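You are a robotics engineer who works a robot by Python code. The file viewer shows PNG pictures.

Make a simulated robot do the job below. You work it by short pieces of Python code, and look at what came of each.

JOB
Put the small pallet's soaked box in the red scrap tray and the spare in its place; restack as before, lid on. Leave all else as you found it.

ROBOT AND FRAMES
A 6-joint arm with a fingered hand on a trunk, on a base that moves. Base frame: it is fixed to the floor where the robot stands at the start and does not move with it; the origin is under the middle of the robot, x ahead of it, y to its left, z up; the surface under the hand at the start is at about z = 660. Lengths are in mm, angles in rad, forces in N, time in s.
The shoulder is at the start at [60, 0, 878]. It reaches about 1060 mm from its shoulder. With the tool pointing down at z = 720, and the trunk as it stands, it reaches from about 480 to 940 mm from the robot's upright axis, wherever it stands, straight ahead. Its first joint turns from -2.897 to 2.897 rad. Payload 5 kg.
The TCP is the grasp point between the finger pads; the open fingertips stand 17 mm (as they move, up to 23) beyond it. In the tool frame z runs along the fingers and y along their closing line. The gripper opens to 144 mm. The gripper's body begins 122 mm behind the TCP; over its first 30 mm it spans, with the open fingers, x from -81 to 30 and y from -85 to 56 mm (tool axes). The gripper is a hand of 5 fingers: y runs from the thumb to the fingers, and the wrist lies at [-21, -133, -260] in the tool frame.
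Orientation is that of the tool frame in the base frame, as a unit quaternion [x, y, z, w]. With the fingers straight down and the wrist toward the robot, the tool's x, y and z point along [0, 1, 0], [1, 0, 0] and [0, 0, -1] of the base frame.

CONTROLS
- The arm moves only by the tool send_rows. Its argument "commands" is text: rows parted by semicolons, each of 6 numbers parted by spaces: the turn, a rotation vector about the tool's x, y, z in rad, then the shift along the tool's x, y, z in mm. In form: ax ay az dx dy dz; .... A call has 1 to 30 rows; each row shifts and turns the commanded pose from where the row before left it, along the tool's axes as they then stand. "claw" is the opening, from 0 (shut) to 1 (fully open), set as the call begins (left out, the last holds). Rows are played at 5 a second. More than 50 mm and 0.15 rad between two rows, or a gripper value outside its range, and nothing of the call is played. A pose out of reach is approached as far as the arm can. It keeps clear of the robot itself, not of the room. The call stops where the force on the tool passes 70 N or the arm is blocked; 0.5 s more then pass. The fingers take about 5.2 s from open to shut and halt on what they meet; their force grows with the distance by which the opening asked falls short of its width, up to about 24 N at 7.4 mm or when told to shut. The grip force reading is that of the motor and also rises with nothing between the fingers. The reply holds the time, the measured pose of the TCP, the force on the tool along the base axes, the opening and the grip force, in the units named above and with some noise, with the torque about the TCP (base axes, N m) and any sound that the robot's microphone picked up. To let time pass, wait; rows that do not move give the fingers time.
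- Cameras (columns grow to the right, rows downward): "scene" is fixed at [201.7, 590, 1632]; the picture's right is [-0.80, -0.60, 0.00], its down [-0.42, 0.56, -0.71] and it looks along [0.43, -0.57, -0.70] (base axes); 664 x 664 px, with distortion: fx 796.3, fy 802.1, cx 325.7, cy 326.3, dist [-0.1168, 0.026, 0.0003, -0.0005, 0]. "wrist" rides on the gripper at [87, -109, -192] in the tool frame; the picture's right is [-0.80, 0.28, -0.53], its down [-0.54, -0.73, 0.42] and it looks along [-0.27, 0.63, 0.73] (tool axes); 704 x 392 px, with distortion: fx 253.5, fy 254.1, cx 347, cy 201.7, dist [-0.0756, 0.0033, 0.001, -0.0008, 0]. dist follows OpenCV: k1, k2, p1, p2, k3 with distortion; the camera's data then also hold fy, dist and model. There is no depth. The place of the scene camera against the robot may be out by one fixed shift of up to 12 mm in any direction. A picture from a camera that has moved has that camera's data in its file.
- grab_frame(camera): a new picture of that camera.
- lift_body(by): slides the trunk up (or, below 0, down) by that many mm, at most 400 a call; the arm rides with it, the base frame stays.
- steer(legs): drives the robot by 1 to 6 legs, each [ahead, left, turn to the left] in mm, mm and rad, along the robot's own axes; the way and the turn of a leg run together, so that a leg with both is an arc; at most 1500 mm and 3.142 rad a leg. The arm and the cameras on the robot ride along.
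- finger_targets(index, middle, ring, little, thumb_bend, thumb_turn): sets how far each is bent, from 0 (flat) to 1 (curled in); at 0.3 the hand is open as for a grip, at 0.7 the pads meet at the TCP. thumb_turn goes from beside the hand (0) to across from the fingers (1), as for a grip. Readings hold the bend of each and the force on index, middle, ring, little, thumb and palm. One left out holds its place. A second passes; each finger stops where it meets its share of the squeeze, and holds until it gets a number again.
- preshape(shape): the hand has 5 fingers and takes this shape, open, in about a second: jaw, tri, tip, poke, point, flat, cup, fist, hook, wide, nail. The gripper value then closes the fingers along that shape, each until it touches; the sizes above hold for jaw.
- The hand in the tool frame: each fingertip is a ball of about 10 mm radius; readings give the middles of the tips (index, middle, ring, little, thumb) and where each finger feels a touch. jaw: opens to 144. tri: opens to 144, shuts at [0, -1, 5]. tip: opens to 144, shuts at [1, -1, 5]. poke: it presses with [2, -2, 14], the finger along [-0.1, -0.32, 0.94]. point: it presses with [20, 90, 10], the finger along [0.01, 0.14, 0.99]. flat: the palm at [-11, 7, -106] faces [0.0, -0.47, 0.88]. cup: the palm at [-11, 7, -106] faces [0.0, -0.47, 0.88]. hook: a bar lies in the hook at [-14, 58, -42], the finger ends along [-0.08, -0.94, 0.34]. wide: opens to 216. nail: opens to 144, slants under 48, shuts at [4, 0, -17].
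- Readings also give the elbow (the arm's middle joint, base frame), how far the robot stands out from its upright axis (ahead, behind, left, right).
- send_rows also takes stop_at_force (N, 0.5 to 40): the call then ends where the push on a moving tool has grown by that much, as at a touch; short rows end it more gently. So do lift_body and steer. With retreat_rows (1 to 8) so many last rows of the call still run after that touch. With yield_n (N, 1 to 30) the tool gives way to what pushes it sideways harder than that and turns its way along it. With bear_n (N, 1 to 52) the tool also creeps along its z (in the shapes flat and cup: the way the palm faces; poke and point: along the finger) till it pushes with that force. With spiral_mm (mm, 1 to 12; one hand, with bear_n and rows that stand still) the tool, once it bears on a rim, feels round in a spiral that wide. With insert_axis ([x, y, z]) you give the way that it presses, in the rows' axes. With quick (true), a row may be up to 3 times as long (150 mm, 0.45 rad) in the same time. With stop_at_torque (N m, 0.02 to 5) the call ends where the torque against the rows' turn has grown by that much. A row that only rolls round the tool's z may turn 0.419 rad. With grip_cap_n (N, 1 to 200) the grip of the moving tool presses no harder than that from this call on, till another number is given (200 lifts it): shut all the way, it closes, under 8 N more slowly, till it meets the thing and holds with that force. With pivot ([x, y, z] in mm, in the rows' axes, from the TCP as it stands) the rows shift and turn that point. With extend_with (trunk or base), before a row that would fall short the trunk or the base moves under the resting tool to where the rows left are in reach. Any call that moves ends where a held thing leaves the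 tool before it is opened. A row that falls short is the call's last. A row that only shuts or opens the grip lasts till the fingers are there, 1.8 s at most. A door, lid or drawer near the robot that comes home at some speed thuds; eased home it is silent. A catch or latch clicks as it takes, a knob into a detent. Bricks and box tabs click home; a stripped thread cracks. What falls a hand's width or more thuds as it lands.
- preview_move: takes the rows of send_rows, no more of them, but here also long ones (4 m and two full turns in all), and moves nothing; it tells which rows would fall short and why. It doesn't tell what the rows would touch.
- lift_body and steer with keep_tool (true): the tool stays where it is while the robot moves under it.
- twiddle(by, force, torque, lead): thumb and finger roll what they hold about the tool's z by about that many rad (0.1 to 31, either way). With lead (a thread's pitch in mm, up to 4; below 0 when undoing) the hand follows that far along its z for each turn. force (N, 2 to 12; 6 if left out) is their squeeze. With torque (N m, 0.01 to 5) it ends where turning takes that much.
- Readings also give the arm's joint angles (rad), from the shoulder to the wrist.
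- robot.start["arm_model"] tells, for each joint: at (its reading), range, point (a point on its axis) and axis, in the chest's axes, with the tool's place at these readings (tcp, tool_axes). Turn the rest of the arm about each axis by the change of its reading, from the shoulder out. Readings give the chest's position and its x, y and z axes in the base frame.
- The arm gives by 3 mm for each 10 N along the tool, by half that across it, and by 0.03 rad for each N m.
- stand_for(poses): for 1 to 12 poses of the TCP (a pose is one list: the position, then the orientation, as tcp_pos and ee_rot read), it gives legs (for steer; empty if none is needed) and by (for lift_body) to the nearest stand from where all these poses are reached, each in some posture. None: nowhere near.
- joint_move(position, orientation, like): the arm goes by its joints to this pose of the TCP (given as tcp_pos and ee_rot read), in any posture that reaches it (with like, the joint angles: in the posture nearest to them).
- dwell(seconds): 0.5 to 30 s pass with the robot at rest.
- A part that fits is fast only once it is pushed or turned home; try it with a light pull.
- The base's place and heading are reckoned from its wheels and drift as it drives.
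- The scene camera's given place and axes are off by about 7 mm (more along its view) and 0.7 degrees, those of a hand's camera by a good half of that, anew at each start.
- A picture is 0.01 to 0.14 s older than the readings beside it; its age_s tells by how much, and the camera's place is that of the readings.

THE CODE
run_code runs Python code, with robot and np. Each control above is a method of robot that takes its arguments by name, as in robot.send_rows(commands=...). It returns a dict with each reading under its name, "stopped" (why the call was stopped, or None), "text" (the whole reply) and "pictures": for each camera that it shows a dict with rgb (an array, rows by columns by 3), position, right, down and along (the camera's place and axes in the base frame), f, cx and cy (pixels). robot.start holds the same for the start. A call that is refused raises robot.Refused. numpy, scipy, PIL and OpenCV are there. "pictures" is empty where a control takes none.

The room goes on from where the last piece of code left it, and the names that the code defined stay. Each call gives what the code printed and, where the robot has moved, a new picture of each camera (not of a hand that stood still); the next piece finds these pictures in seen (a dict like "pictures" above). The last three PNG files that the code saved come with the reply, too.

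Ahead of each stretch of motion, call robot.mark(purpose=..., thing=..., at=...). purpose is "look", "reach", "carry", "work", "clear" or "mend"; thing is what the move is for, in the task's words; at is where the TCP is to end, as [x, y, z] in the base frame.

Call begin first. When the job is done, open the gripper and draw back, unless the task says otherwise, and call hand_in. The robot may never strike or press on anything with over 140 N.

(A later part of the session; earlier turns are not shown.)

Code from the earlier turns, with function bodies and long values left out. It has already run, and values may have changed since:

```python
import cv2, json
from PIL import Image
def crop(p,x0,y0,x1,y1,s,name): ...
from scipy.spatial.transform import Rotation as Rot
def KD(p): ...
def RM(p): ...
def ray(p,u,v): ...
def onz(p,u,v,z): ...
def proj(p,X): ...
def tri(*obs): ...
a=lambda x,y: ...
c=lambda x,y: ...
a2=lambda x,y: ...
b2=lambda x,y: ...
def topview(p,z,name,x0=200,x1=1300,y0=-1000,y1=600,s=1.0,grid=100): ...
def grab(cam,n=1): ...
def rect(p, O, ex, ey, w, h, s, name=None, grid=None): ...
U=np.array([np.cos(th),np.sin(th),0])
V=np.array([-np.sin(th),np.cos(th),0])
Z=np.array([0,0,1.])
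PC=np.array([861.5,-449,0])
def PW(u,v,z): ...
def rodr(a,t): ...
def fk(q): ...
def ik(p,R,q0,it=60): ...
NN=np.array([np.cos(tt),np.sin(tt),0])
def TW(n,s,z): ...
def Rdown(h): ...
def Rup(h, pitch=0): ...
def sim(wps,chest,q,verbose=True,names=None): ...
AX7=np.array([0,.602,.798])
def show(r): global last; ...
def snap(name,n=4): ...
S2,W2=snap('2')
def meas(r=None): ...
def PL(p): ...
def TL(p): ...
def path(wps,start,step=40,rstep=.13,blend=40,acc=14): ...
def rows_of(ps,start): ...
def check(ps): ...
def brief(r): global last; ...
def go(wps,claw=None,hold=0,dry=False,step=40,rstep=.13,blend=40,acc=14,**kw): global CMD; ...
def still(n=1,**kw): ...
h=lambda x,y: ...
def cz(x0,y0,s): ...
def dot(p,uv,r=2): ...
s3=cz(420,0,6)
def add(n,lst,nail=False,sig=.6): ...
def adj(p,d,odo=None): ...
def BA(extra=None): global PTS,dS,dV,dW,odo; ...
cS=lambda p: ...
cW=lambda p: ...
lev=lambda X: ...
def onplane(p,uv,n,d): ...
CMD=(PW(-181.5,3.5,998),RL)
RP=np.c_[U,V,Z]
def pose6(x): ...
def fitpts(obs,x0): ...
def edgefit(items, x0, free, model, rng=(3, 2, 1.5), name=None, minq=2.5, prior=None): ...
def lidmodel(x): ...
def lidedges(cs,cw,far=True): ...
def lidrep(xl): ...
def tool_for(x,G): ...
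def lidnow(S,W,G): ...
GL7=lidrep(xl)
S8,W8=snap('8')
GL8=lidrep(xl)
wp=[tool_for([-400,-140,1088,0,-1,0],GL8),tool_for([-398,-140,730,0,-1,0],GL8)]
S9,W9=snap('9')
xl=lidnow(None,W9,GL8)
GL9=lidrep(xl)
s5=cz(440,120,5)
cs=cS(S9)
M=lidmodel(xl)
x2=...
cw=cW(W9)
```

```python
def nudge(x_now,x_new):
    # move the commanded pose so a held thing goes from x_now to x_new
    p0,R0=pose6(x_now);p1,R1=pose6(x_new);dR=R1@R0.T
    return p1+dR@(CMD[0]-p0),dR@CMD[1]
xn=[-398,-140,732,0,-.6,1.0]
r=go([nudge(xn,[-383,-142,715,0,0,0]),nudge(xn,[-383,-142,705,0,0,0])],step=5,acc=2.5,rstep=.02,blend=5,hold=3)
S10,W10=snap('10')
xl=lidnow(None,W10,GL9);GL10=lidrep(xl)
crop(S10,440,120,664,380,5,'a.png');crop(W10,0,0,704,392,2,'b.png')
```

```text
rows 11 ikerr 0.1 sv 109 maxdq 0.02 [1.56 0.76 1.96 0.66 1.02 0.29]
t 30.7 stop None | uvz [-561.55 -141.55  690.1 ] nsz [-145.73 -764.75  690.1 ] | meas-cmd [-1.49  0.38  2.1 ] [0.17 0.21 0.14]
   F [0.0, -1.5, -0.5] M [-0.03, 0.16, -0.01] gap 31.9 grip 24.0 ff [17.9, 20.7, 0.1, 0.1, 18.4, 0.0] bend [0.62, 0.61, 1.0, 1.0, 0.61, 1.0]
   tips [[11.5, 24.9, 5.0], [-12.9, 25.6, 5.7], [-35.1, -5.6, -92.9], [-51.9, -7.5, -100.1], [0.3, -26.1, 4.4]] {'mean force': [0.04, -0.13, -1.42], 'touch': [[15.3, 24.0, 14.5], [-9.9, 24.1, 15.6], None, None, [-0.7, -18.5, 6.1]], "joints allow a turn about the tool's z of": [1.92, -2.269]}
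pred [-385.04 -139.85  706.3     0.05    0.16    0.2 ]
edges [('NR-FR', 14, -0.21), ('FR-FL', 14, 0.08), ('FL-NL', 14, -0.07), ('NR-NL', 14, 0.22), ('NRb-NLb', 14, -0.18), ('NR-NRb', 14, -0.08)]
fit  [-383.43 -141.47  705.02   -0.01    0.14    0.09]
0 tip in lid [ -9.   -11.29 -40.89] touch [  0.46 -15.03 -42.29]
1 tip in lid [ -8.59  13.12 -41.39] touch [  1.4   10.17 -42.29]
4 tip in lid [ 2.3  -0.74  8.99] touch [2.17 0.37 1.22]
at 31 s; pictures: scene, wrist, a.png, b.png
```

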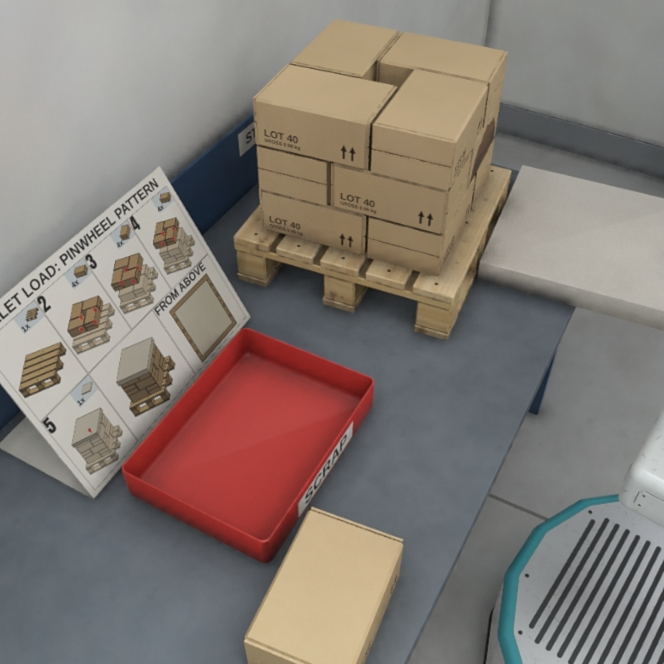

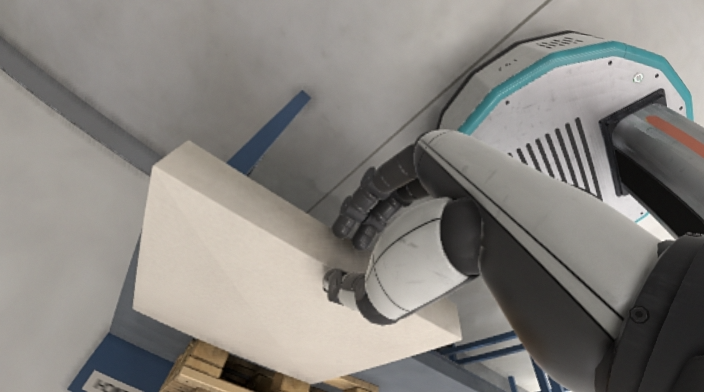

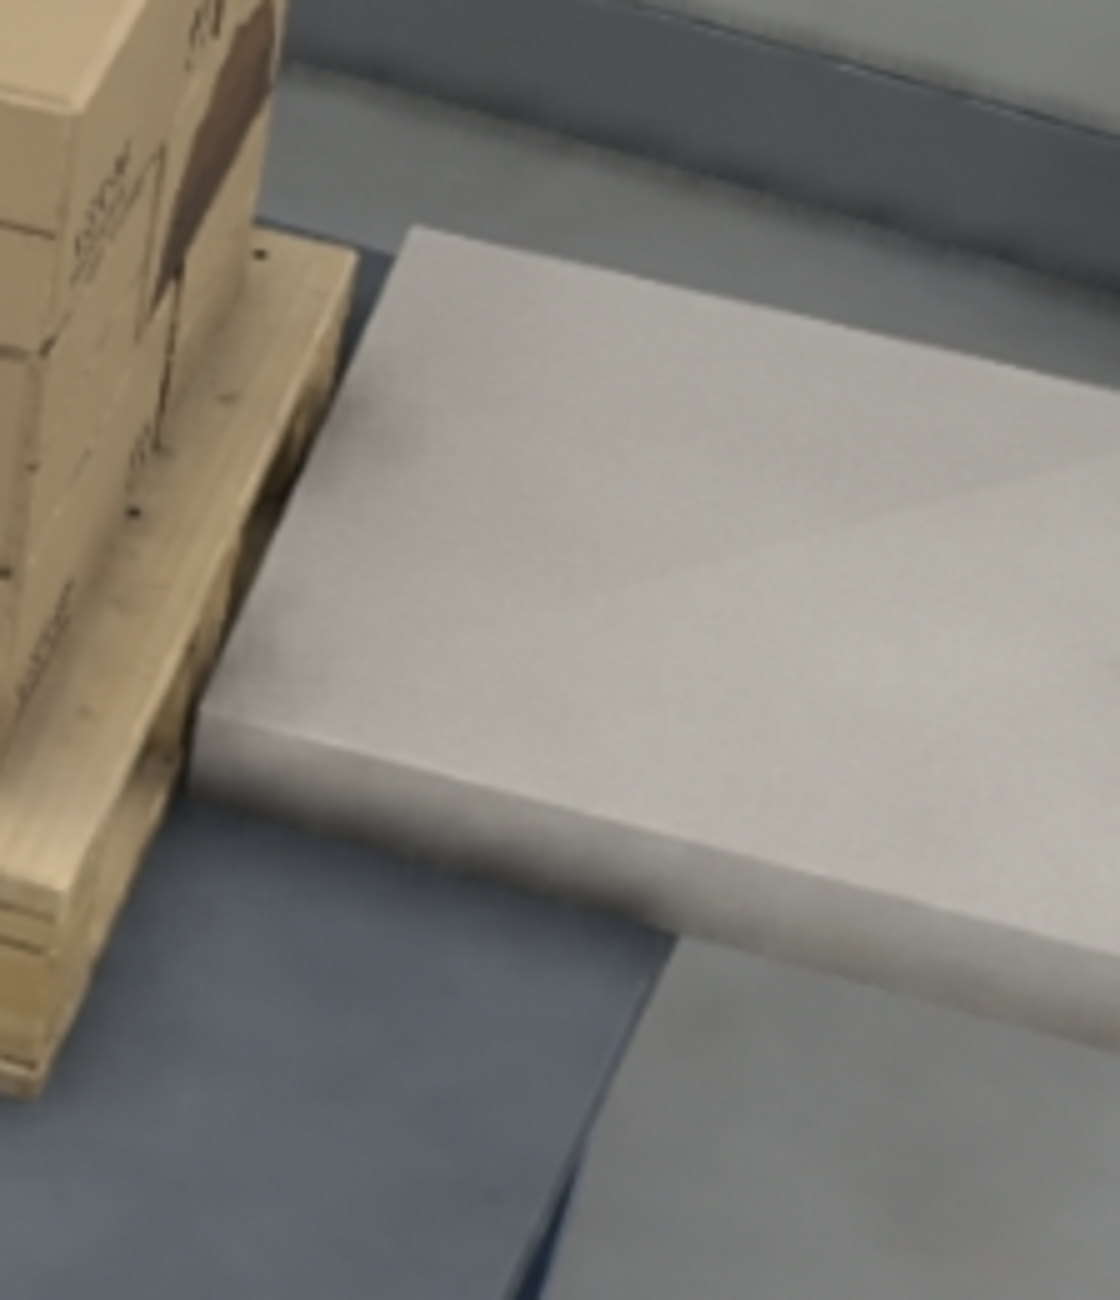

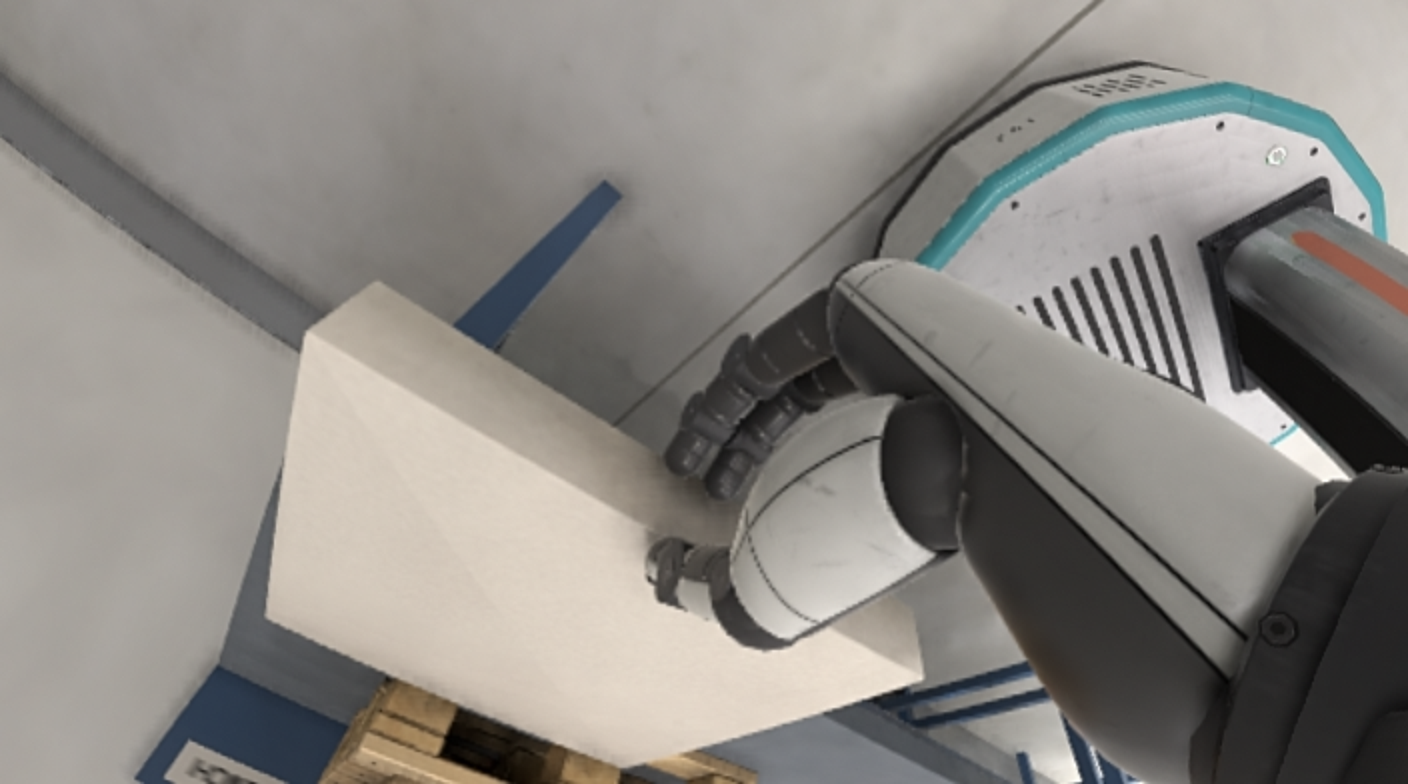

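```python
cs=cS(S10);print(PL(onz(cs,*s5(678,935),661)),PL(onz(cs,*s5(199,706),705)),PL(onz(cs,*s5(411,226),705)))
r=go([(CMD[0]+1.5*U-2.3*Z,CMD[1])],step=1,hold=3)
S11,W11=snap('11')
xl=lidnow(None,W11,GL9)
```

```text
[-395.45   29.86  661.  ] [-211.8   30.2  705. ] [-211.24 -310.2   705.  ]
rows 6 ikerr 0.0 sv 108 maxdq 0.01 [1.56 0.76 1.96 0.67 1.02 0.29]
t 32.0 stop None | uvz [-562.1  -142.54  688.1 ] nsz [-146.19 -765.79  688.1 ] | meas-cmd [-3.55 -0.62  2.4 ] [ 0.14 -0.08  0.09]
   F [1.4, -0.1, -1.1] M [-0.04, 0.11, 0.01] gap 31.9 grip 23.8 ff [17.6, 20.5, 0.0, 0.0, 18.9, 0.1] bend [0.62, 0.61, 1.0, 1.0, 0.61, 1.0]
   tips [[11.5, 24.9, 5.0], [-12.9, 25.6, 5.7], [-35.1, -5.6, -92.9], [-51.9, -7.5, -100.1], [-0.5, -25.9, 3.0]] {'mean force': [0.05, -0.53, -0.75], 'touch': [[15.9, 23.6, 14.5], [-9.1, 24.5, 15.8], None, None, [-0.3, -18.0, 5.6]], "joints allow a turn about the tool's z of": [1.92, -2.269]}
pred [-385.67 -140.99  705.16   -0.     -0.12    0.1 ]
edges [('NR-FR', 14, -0.15), ('FR-FL', 14, 0.07), ('FL-NL', 14, -0.11), ('NR-NL', 14, 0.29), ('NRb-NLb', 14, -0.16), ('NR-NRb', 14, -0.05)]
fit  [-382.13 -143.04  705.7    -0.04   -0.27    0.2 ]
at 32 s; pictures: scene, wrist
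```

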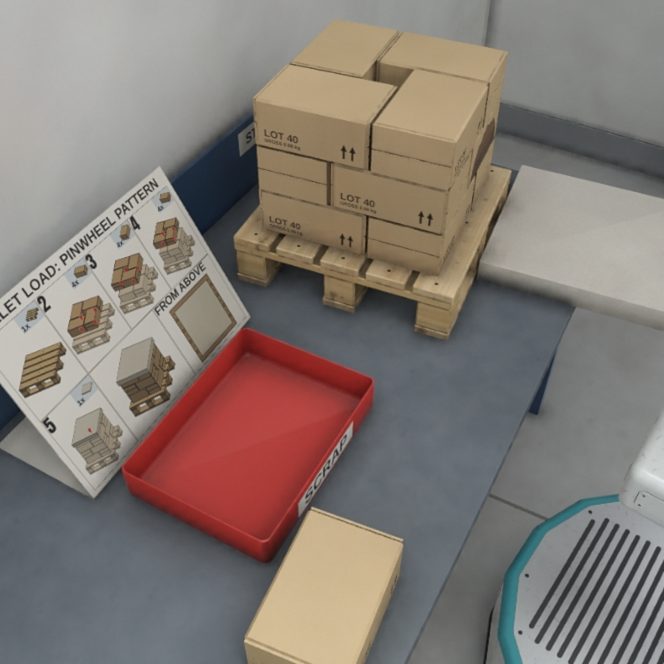

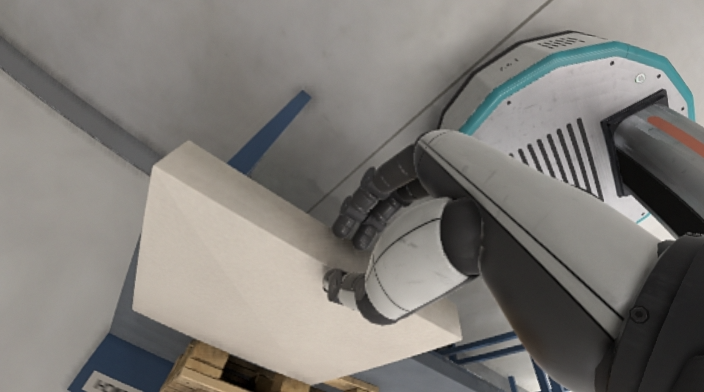

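```python
LIDCMD=CMD
robot.mark(purpose='clear',thing='lid',at=(CMD[0]-45*U).round().tolist())
r=still(5,claw=64/144)
S12,W12=snap('12')
xlt=edgefit(lidedges(None,cW(W12)),xl,list(range(6)),lidmodel,rng=(6,3,2,1.5));print(xlt);lidrep(xlt)
crop(W12,130,100,480,392,3,'b.png')
# top layer boxes
cs=cS(S12)
im=rect(cs,PW(200,200,1016.5),-V,-U,400,400,3.5)
for k in range(0,401,20):
    cv2.line(im,(int(k*3.5),0),(int(k*3.5),12),(0,255,255),1);cv2.putText(im,str(200-k),(int(k*3.5),24),0,.45,(255,255,0),1)
    cv2.line(im,(0,int(k*3.5)),(12,int(k*3.5)),(0,255,255),1);cv2.putText(im,str(200-k),(14,int(k*3.5)),0,.45,(255,255,0),1)
Image.fromarray(im).save('a.png')
```

```text
t 34.2 stop None | uvz [-562.22 -142.61  688.2 ] nsz [-146.3  -765.88  688.2 ] | meas-cmd [-3.67 -0.69  2.5 ] [ 0.22 -0.14  0.13]
   F [-0.4, -0.3, 0.3] M [0.0, 0.01, 0.0] gap 62.9 grip 0.1 ff [0.0, 0.0, 0.0, 0.1, 0.1, 0.0] bend [0.52, 0.52, 0.95, 0.96, 0.53, 1.0]
   tips [[12.3, 42.2, 6.5], [-11.8, 42.5, 5.1], [-35.6, -9.7, -77.2], [-51.0, -11.2, -87.7], [0.0, -42.1, 5.7]] {'mean force': [0.13, 0.03, -0.1], "joints allow a turn about the tool's z of": [1.92, -2.269]}
edges [('NR-FR', 14, -0.09), ('FR-FL', 14, 0.03), ('FL-NL', 13, -0.05), ('NR-NL', 14, 0.22), ('NRb-NLb', 14, -0.17), ('NR-NRb', 14, -0.07)]
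[-384.39 -142.17  705.16   -0.07   -0.22    0.1 ]
0 tip in lid [-11.39 -12.46 -58.99] touch None
1 tip in lid [-12.94  11.63 -58.64] touch None
4 tip in lid [ 7.5  -1.13 23.31] touch None
at 34 s; pictures: scene, wrist, b.png, a.png
```

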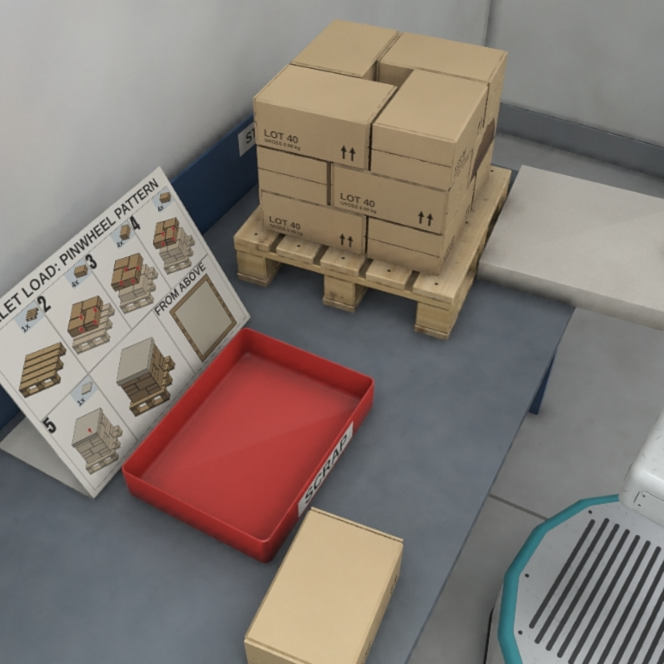

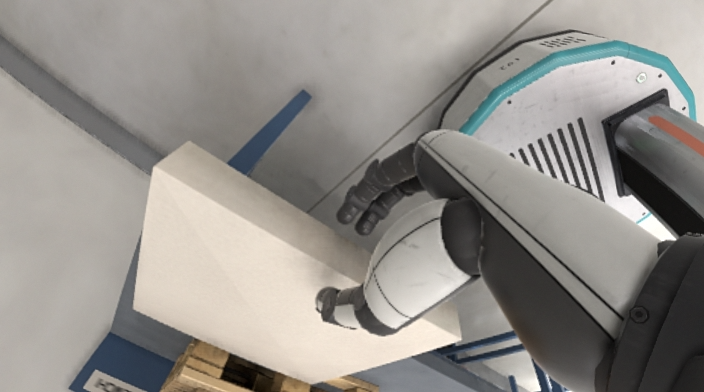

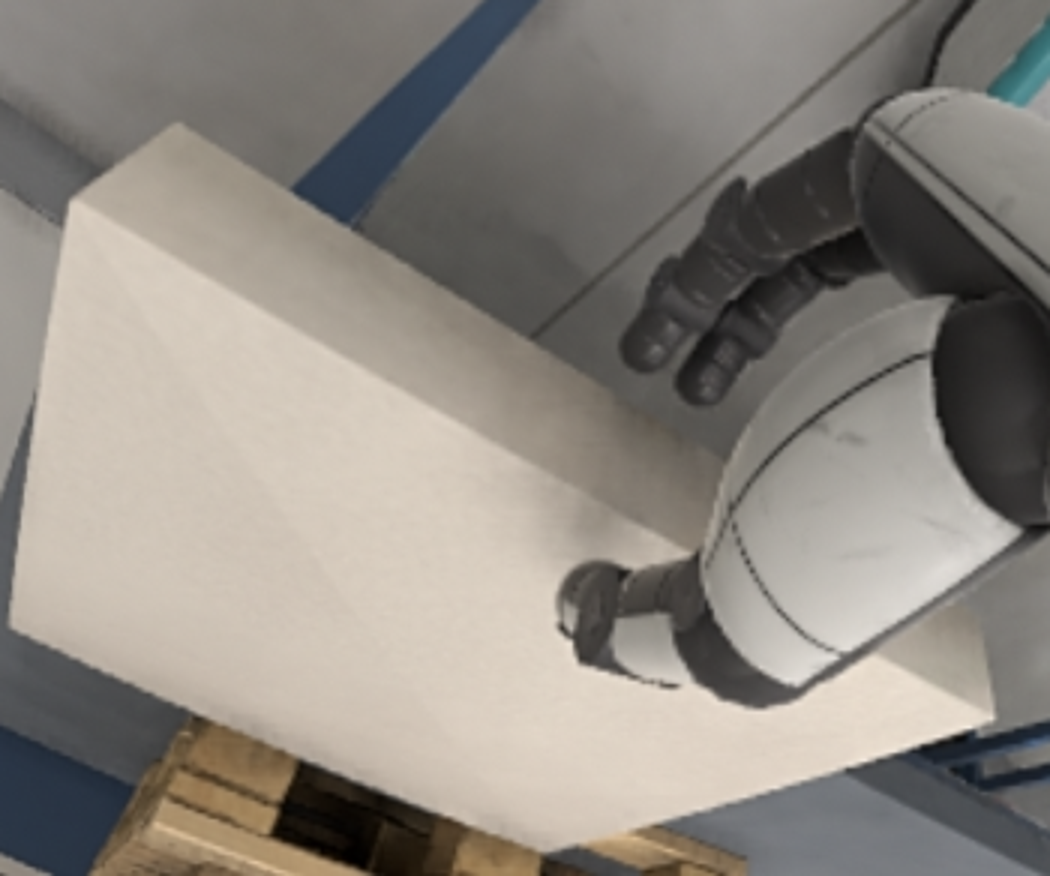

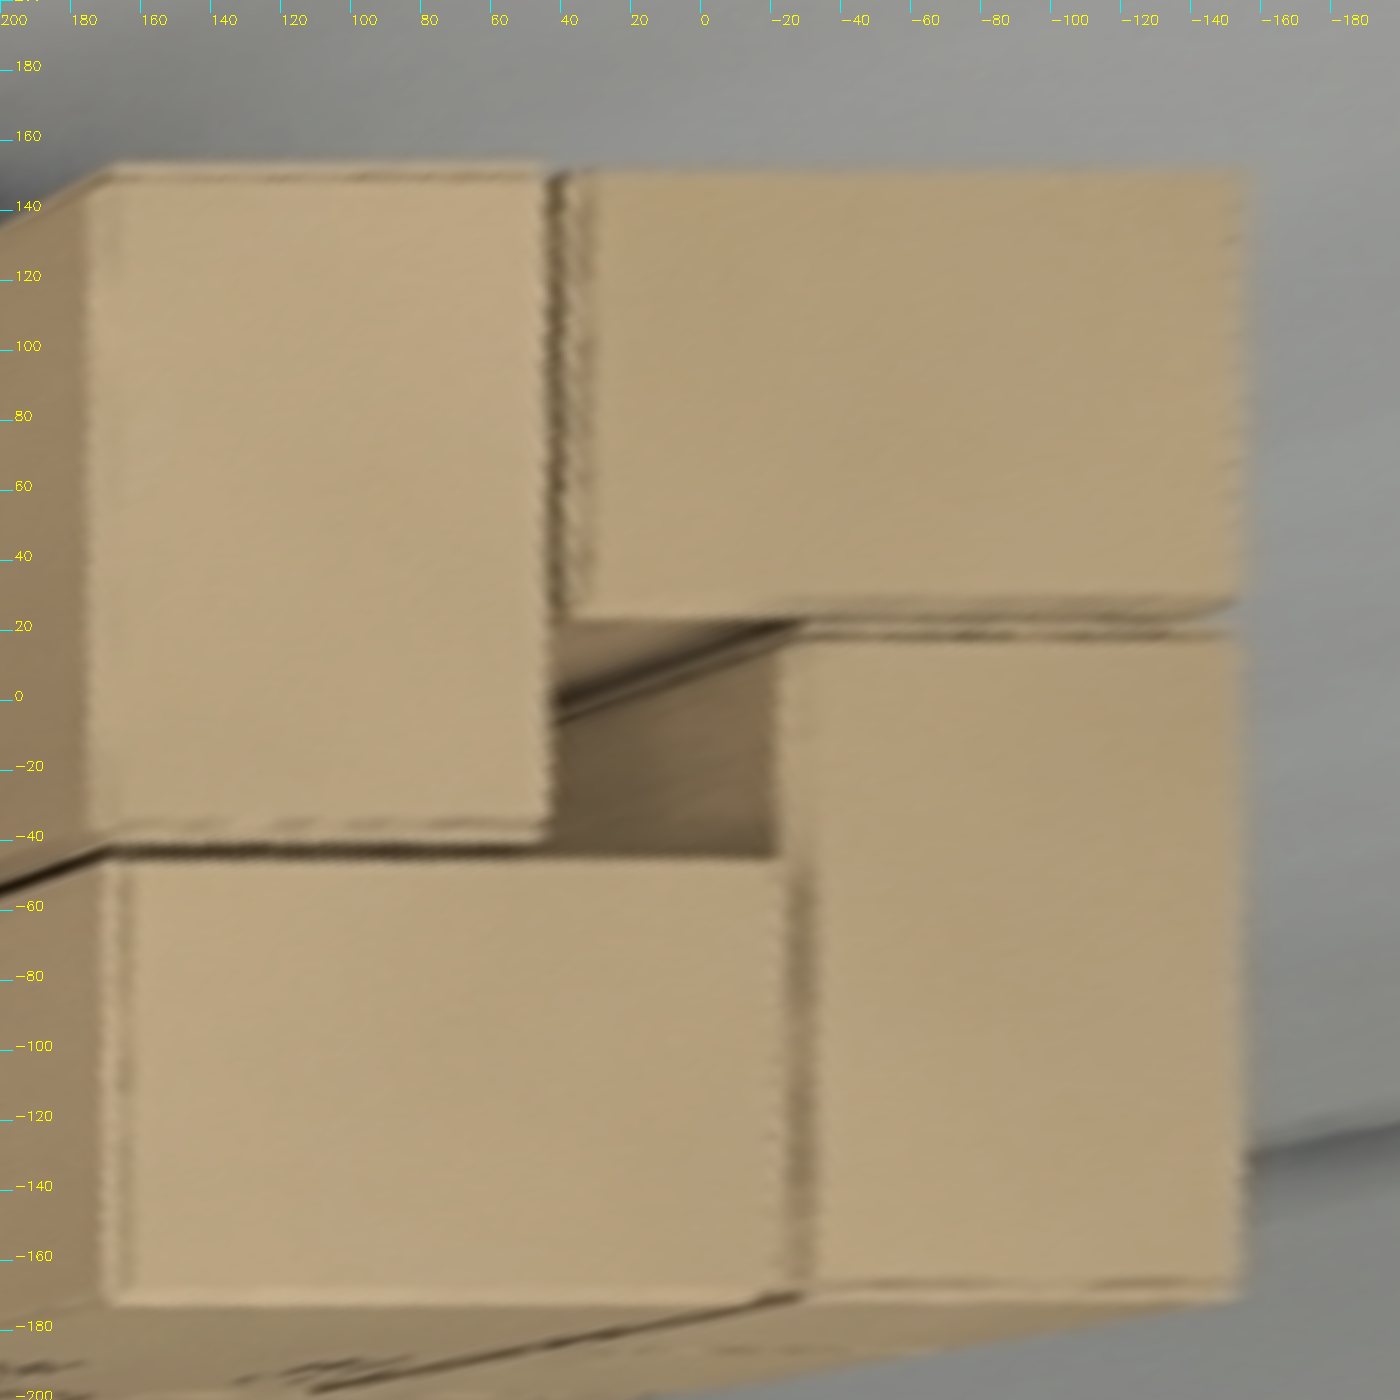

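```python
RD=Rdown(13.9)
def roll_between(Ra,Rb,t,sign):
    rv=Rot.from_matrix(Ra.T@Rb).as_rotvec();ang=np.linalg.norm(rv);ax=rv/ang
    if (ax@AX7)*sign<0: ax=-ax;ang=2*np.pi-ang
    return Ra@rodr(ax,ang*t)
Rl_=LIDCMD[1]
wp=[(PW(-600,-142,690),Rl_),(PW(-600,-140,750),roll_between(Rl_,RD,.03,-1)),(PW(-450,-85,1000),roll_between(Rl_,RD,.5,-1)),(PW(-230,-15,1090),roll_between(Rl_,RD,.9,-1)),(PW(-108,11,1052),RD)]
robot.mark(purpose='reach',thing='near left top box',at=PW(-108,11,1008).round().tolist())
go(wp,rstep=.148,step=48,acc=20,blend=[20,30,60,50],dry=True);
```

```text
rows 26 ikerr 0.2 sv 97 maxdq 0.10 [ 0.44  0.31  1.4   0.18  1.12 -1.17]
every row is in reach
fingertips at the last pose, as now bent (base frame): [[791.0, -443.0, 1047.0], [797.0, -466.0, 1048.0], [752.0, -501.0, 1131.0], [754.0, -517.0, 1141.0], [711.0, -475.0, 1048.0]]
at 34 s; pictures: scene, wrist
```

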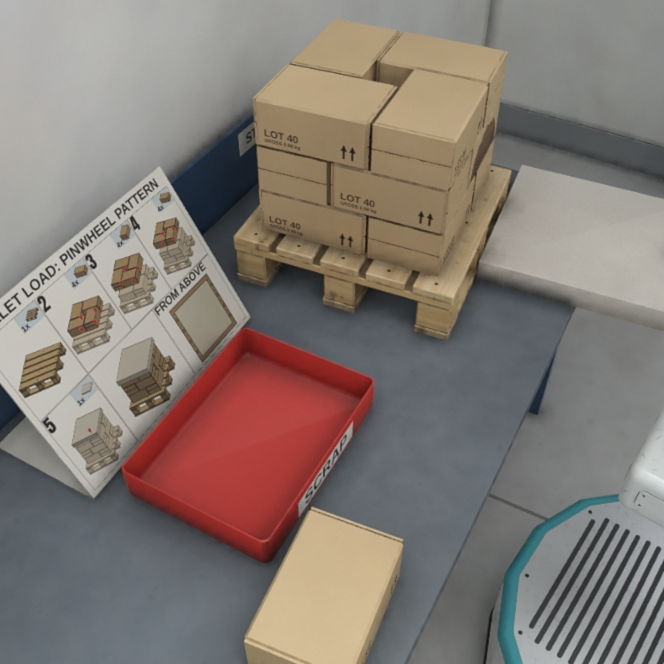

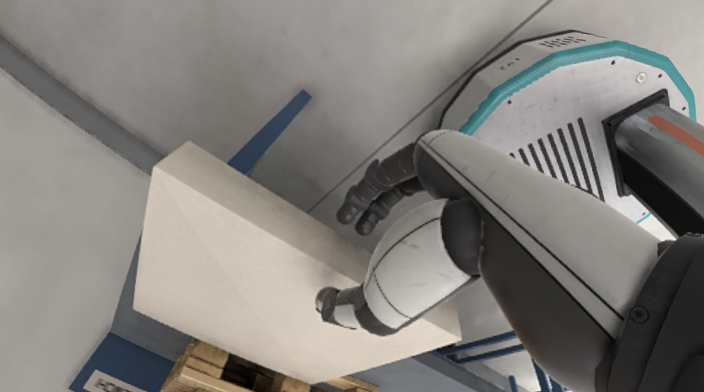

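```python
HP=np.array([(12,43,-100,14),(12,67,-38,11),(12,81,5,11),(-12,50,-105,14),(-12,88,-58,12),(-12,90,-20,12),(-12,82,6,11),(0,-38,-135,25),(0,-50,-95,24),(0,-62,-65,15),(0,-76,-24,13),(0,-83,3,11),(-35,30,-55,12),(-35,0,-55,12),(-55,30,-65,12),(-65,20,-120,18),(87,-109,-192,25),(-21,-133,-260,55)],float)
OB={'stack':([-173,-157,660],[155,174,1017]),'pallet':([-208,-200,660],[190,208,762]),'lid':([-555,-312,660],[-211,30,706])}
def clearance(wps,**kw):
    kw=dict(kw);kw['step']=kw.get('step',40)/4;kw['rstep']=kw.get('rstep',.13)/4
    out={}
    for k,(lo,hi) in OB.items():
        ds=[]
        for p,R in path(wps,CMD,**kw):
            P=(p+HP[:,:3]@R.T-PC)@RP;ds.append((np.linalg.norm(np.maximum(np.maximum(lo-P,P-hi),0),axis=1)-HP[:,3]).min())
        print(k,np.round(ds[::4]).astype(int))
clearance(wp,rstep=.148,step=48,blend=[20,30,60,50])
```

```text
stack [362 394 391 379 367 355 345 331 310 288 266 244 218 189 157 125  94  67  48  38  43  44  33  21]
pallet [327 359 362 356 351 337 318 301 287 276 270 269 267 262 255 252 255 261 272 286 298 299 288 276]
lid [ 49  57  44  28  19  31  57  85 114 143 173 203 228 248 265 281 297 312 328 342 357 363 349 335]
at 34 s; pictures: none, as the robot has not moved
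```

```python
wp[0]=(PW(-605,-142,690),Rl_);wp[1]=(PW(-608,-140,760),wp[1][1])
go(wp,claw=1,rstep=.148,step=48,acc=20,blend=[20,30,60,50])
S13,W13=snap('13')
def topg(cam,z,u1=200,v1=200,w=400,hh=400,s=3.5):
    im=rect(cam,PW(u1,v1,z),-V,-U,w,hh,s);ov=im.copy()
    for k in range(0,w+1,20):
        cv2.line(ov,(int(k*s),0),(int(k*s),im.shape[0]),(0,255,255),1)
    for k in range(0,hh+1,20):
        cv2.line(ov,(0,int(k*s)),(im.shape[1],int(k*s)),(0,255,255),1)
    im=cv2.addWeighted(im,.8,ov,.2,0)
    for k in range(0,w+1,20): cv2.putText(im,str(v1-k),(int(k*s),14),0,.4,(255,255,0),1)
    for k in range(20,hh+1,20): cv2.putText(im,str(u1-k),(2,int(k*s)),0,.4,(255,255,0),1)
    return im
def save(im,n): Image.fromarray(im).save(n)
save(topg(cW(W13),1016.5),'a.png')
crop(S13,330,0,560,160,6,'b.png');crop(W13,100,0,500,392,3,'c.png')
p,R=meas();print([proj(cS(S13),p+R@t)[0] for t in last['fingertips']])
```

```text
rows 26 ikerr 0.2 sv 97 maxdq 0.10 [ 0.44  0.31  1.4   0.18  1.12 -1.17]
t 40.5 stop None | uvz [-108.15   10.07 1053.8 ] nsz [ 291.05 -570.37 1053.8 ] | meas-cmd [-0.15 -0.93  1.8 ] [ 0.09 -0.07 -0.25]
   F [-0.2, -0.7, 0.4] M [-0.01, 0.0, -0.06] gap 135.4 grip 0.1 ff [0.0, 0.0, 0.1, 0.1, 0.0, 0.1] bend [0.31, 0.3, 0.95, 0.96, 0.34, 0.97]
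   tips [[13.1, 82.4, 3.4], [-13.0, 81.7, 5.8], [-35.6, -9.7, -77.2], [-51.0, -11.2, -87.7], [1.8, -83.6, 3.3]] {"joints allow a turn about the tool's z of": [2.443, -1.047]}
[array([394.28,  58.7 ]), array([400.13,  53.53]), array([464.6 ,   8.19]), array([469.05,  -1.86]), array([498.38,  76.48])]
at 43 s; pictures: scene, wrist, a.png, b.png, c.png
```

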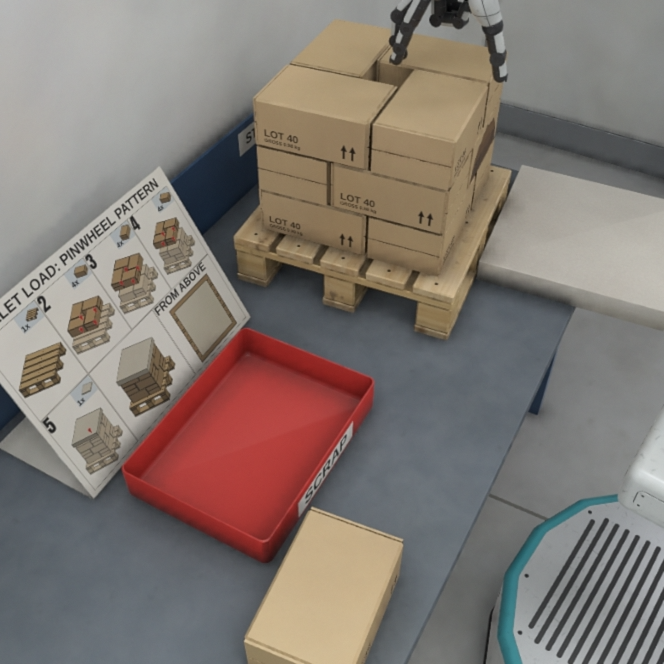

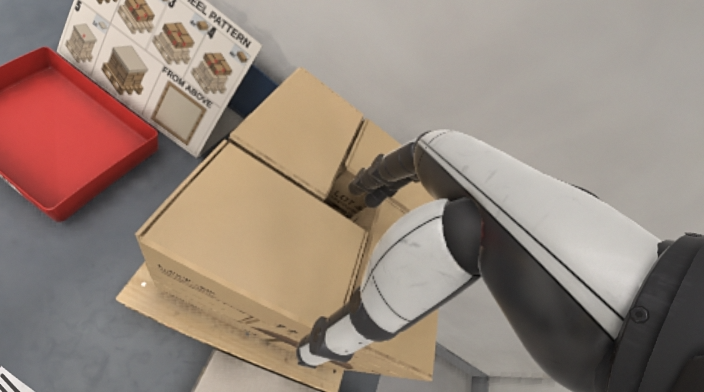

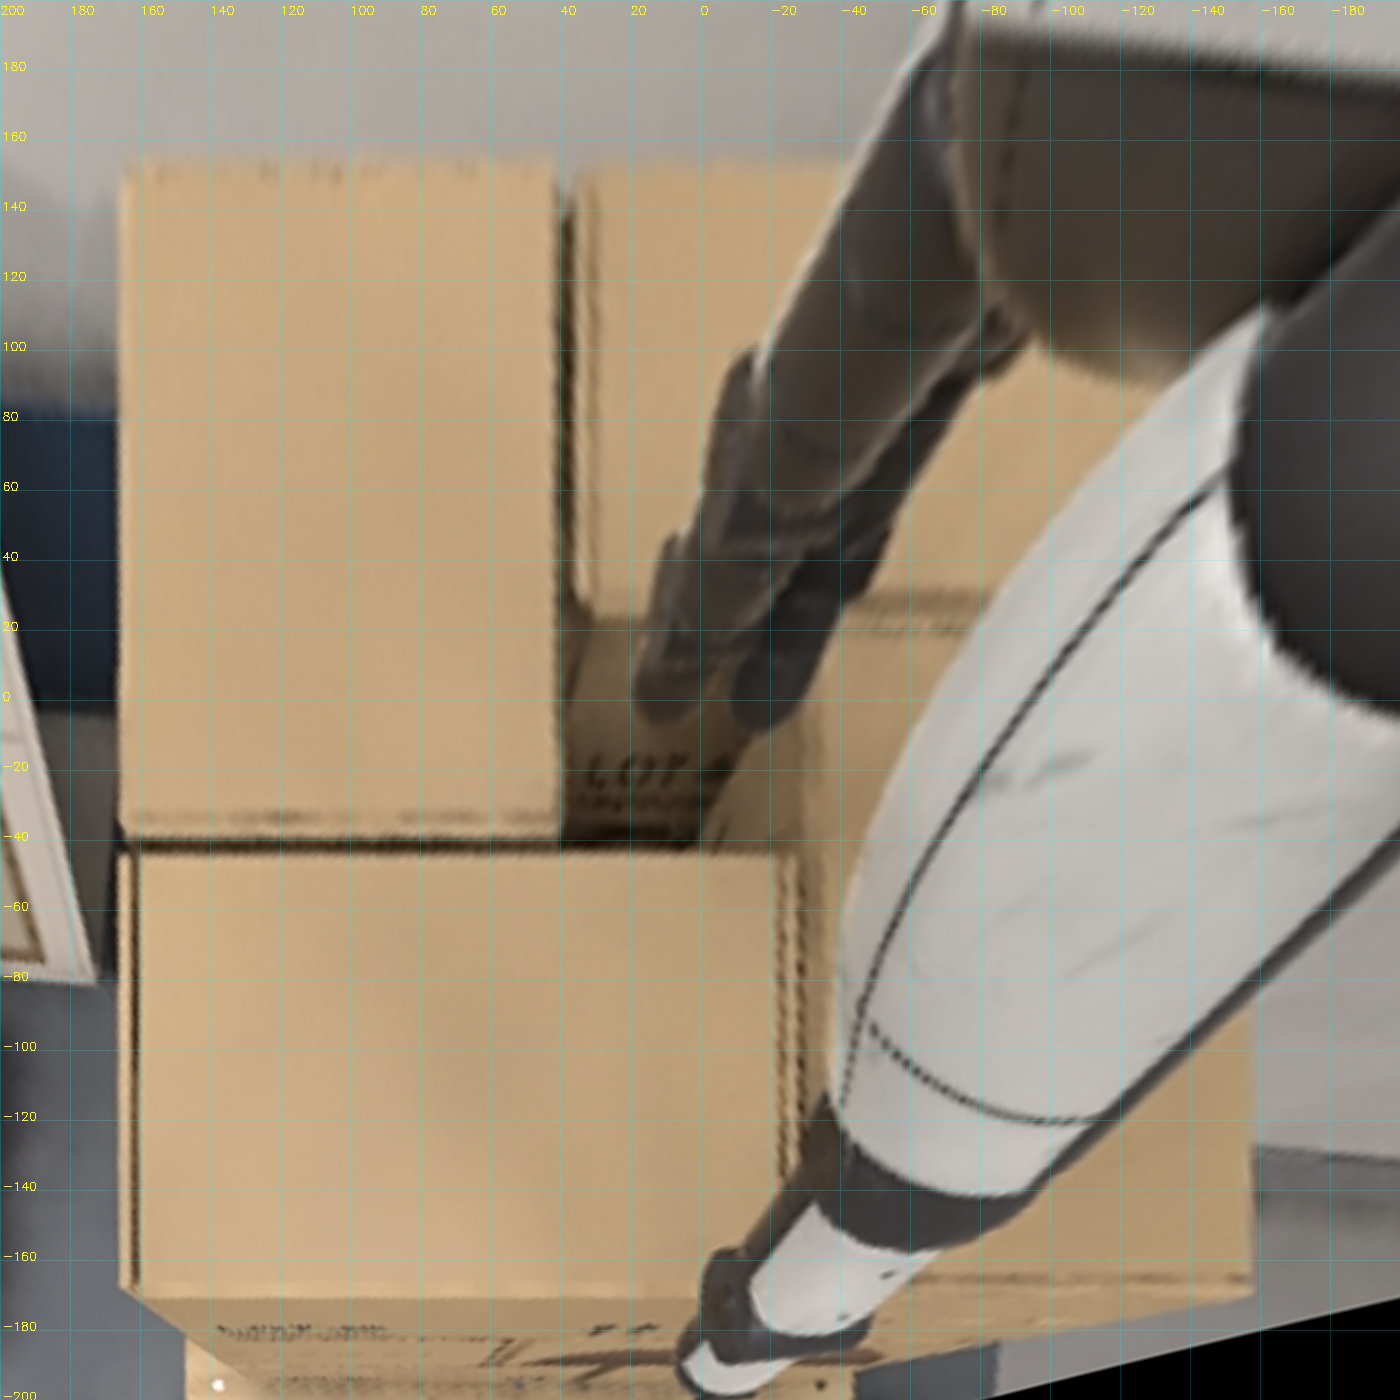

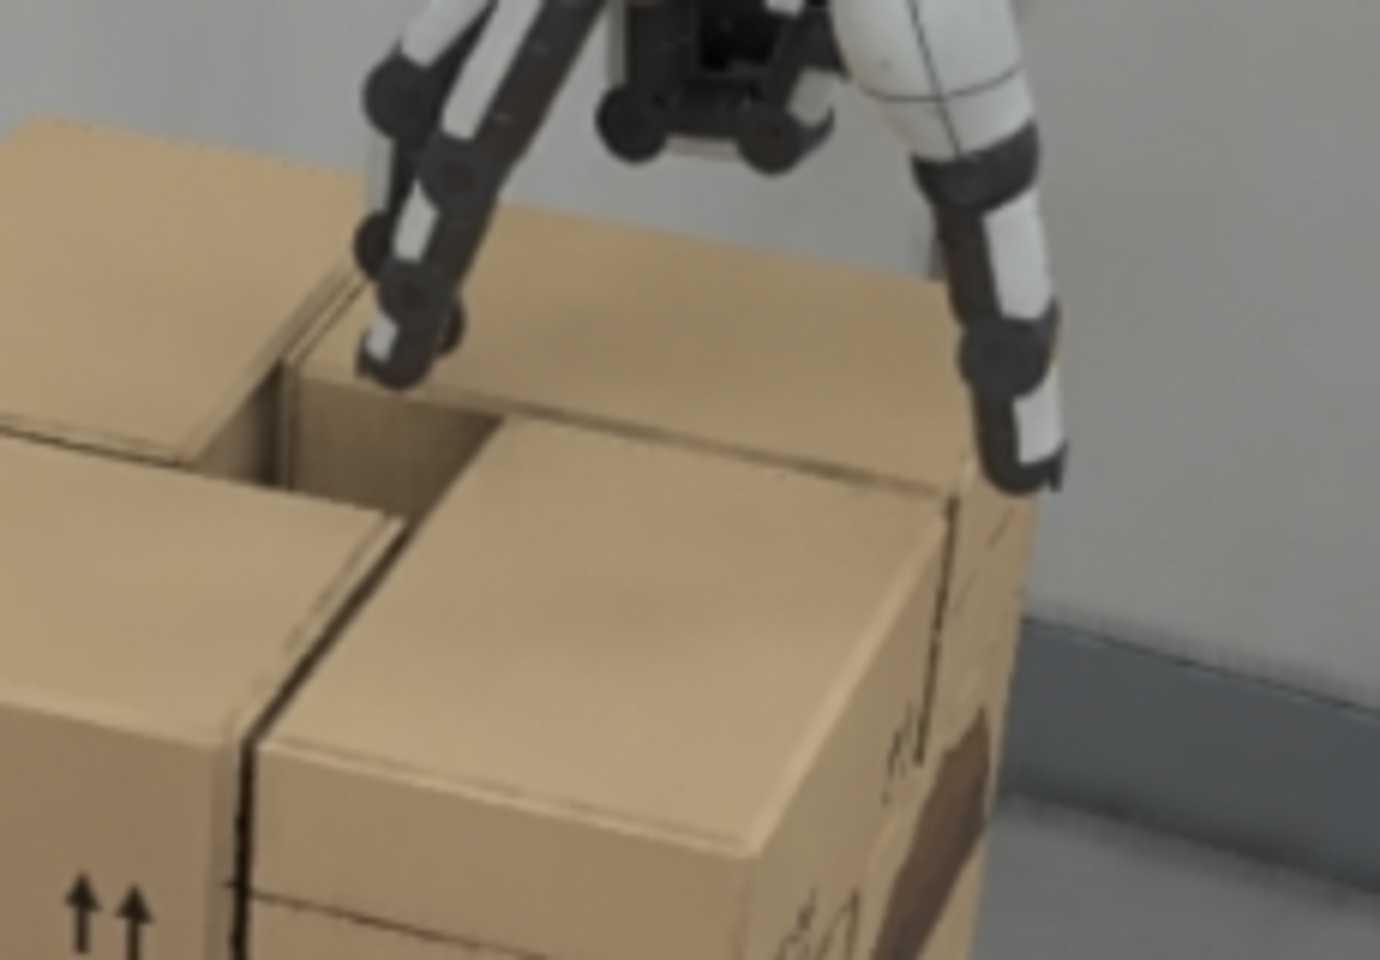

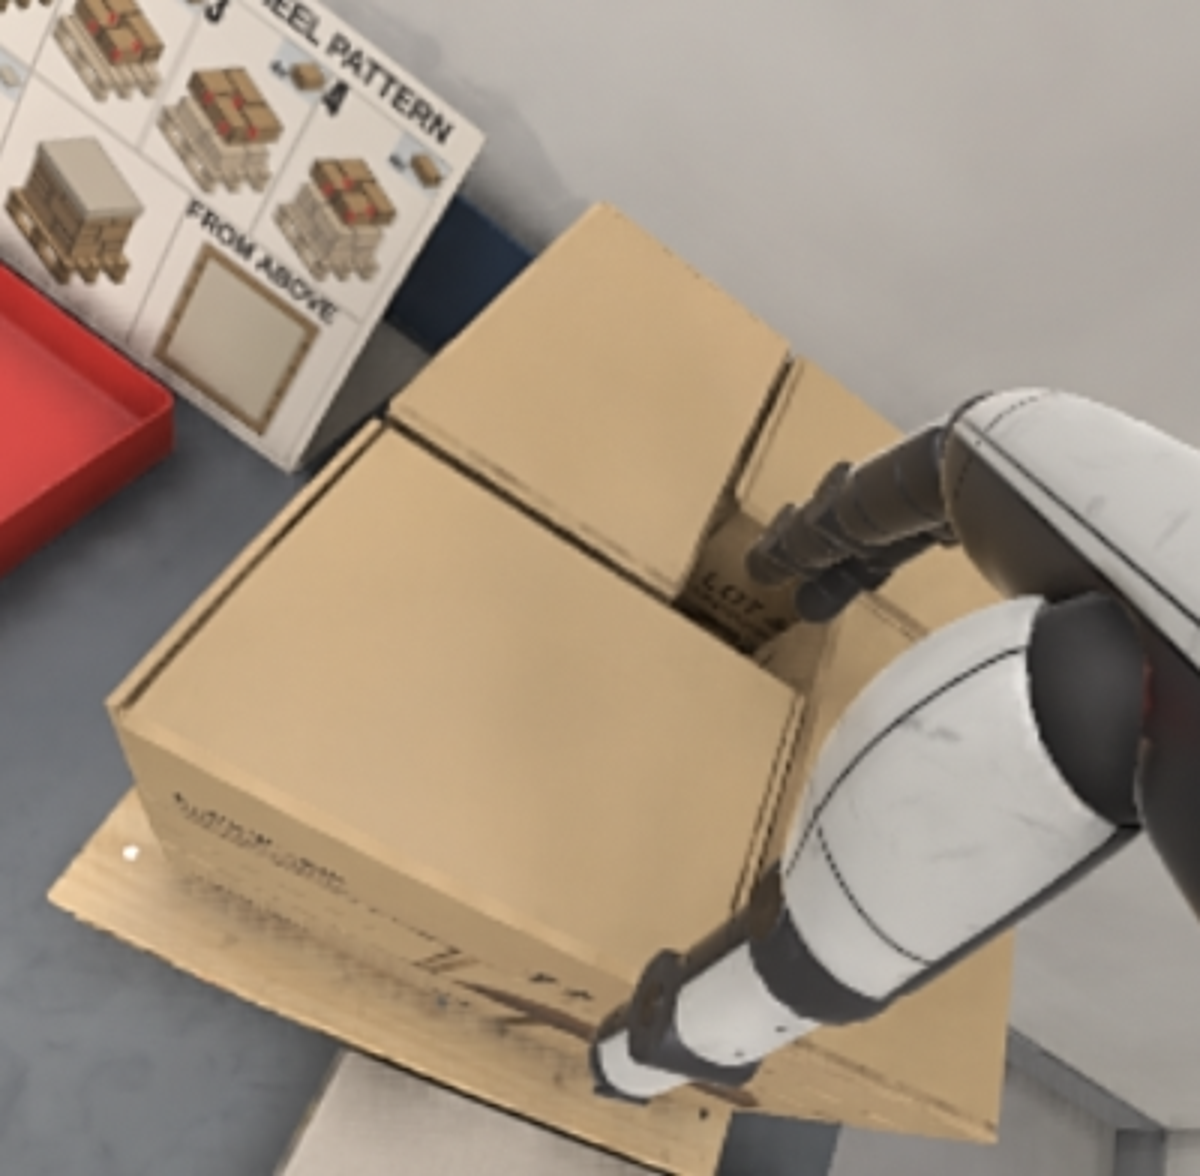

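```python
go([(PW(-107,9,1030),RD),(PW(-107,9,1003.5),RD)],step=14,acc=6,blend=8)
if max(last['finger forces'])<3 and not last['stopped']:
    still(4,claw=0)
S14,W14=snap('14',2)
crop(S14,330,0,560,160,6,'b.png')
```

```text
rows 6 ikerr 0.2 sv 98 maxdq 0.03 [ 0.45  0.33  1.49  0.26  1.01 -1.2 ]
t 46.4 stop None | uvz [-107.51    7.65 1004.6 ] nsz [ 291.92 -572.72 1004.6 ] | meas-cmd [-0.51 -1.35  1.1 ] [ 0.16  0.02 -0.25]
   F [-0.6, -0.1, -0.5] M [0.0, 0.05, 0.03] gap 135.4 grip 0.0 ff [0.1, 0.0, 0.0, 0.0, 0.1, 0.1] bend [0.31, 0.3, 0.95, 0.96, 0.34, 0.97]
   tips [[13.1, 82.4, 3.4], [-13.0, 81.7, 5.8], [-35.6, -9.7, -77.2], [-51.0, -11.2, -87.7], [1.8, -83.6, 3.3]] {"joints allow a turn about the tool's z of": [2.443, -1.222]}
t 48.8 stop None | uvz [-107.61    7.68 1004.5 ] nsz [ 291.82 -572.71 1004.5 ] | meas-cmd [-0.61 -1.32  1.  ] [ 0.07  0.09 -0.25]
   F [-1.0, -1.4, -0.2] M [0.04, -0.01, -0.02] gap 123.2 grip 24.0 ff [12.9, 10.4, 0.0, 0.0, 24.7, 0.0] bend [0.35, 0.35, 1.0, 1.0, 0.37, 0.98]
   tips [[12.5, 73.0, 6.2], [-11.8, 72.6, 6.2], [-36.2, -7.0, -93.2], [-53.3, -6.4, -99.9], [0.2, -70.0, 5.0]] {'mean force': [0.43, 0.12, -0.1], 'touch': [[13.1, 66.0, -4.1], [-12.1, 66.3, 6.2], None, None, [0.3, -61.2, -1.0]], "joints allow a turn about the tool's z of": [2.443, -1.222]}
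at 49 s; pictures: scene, wrist, b.png
```

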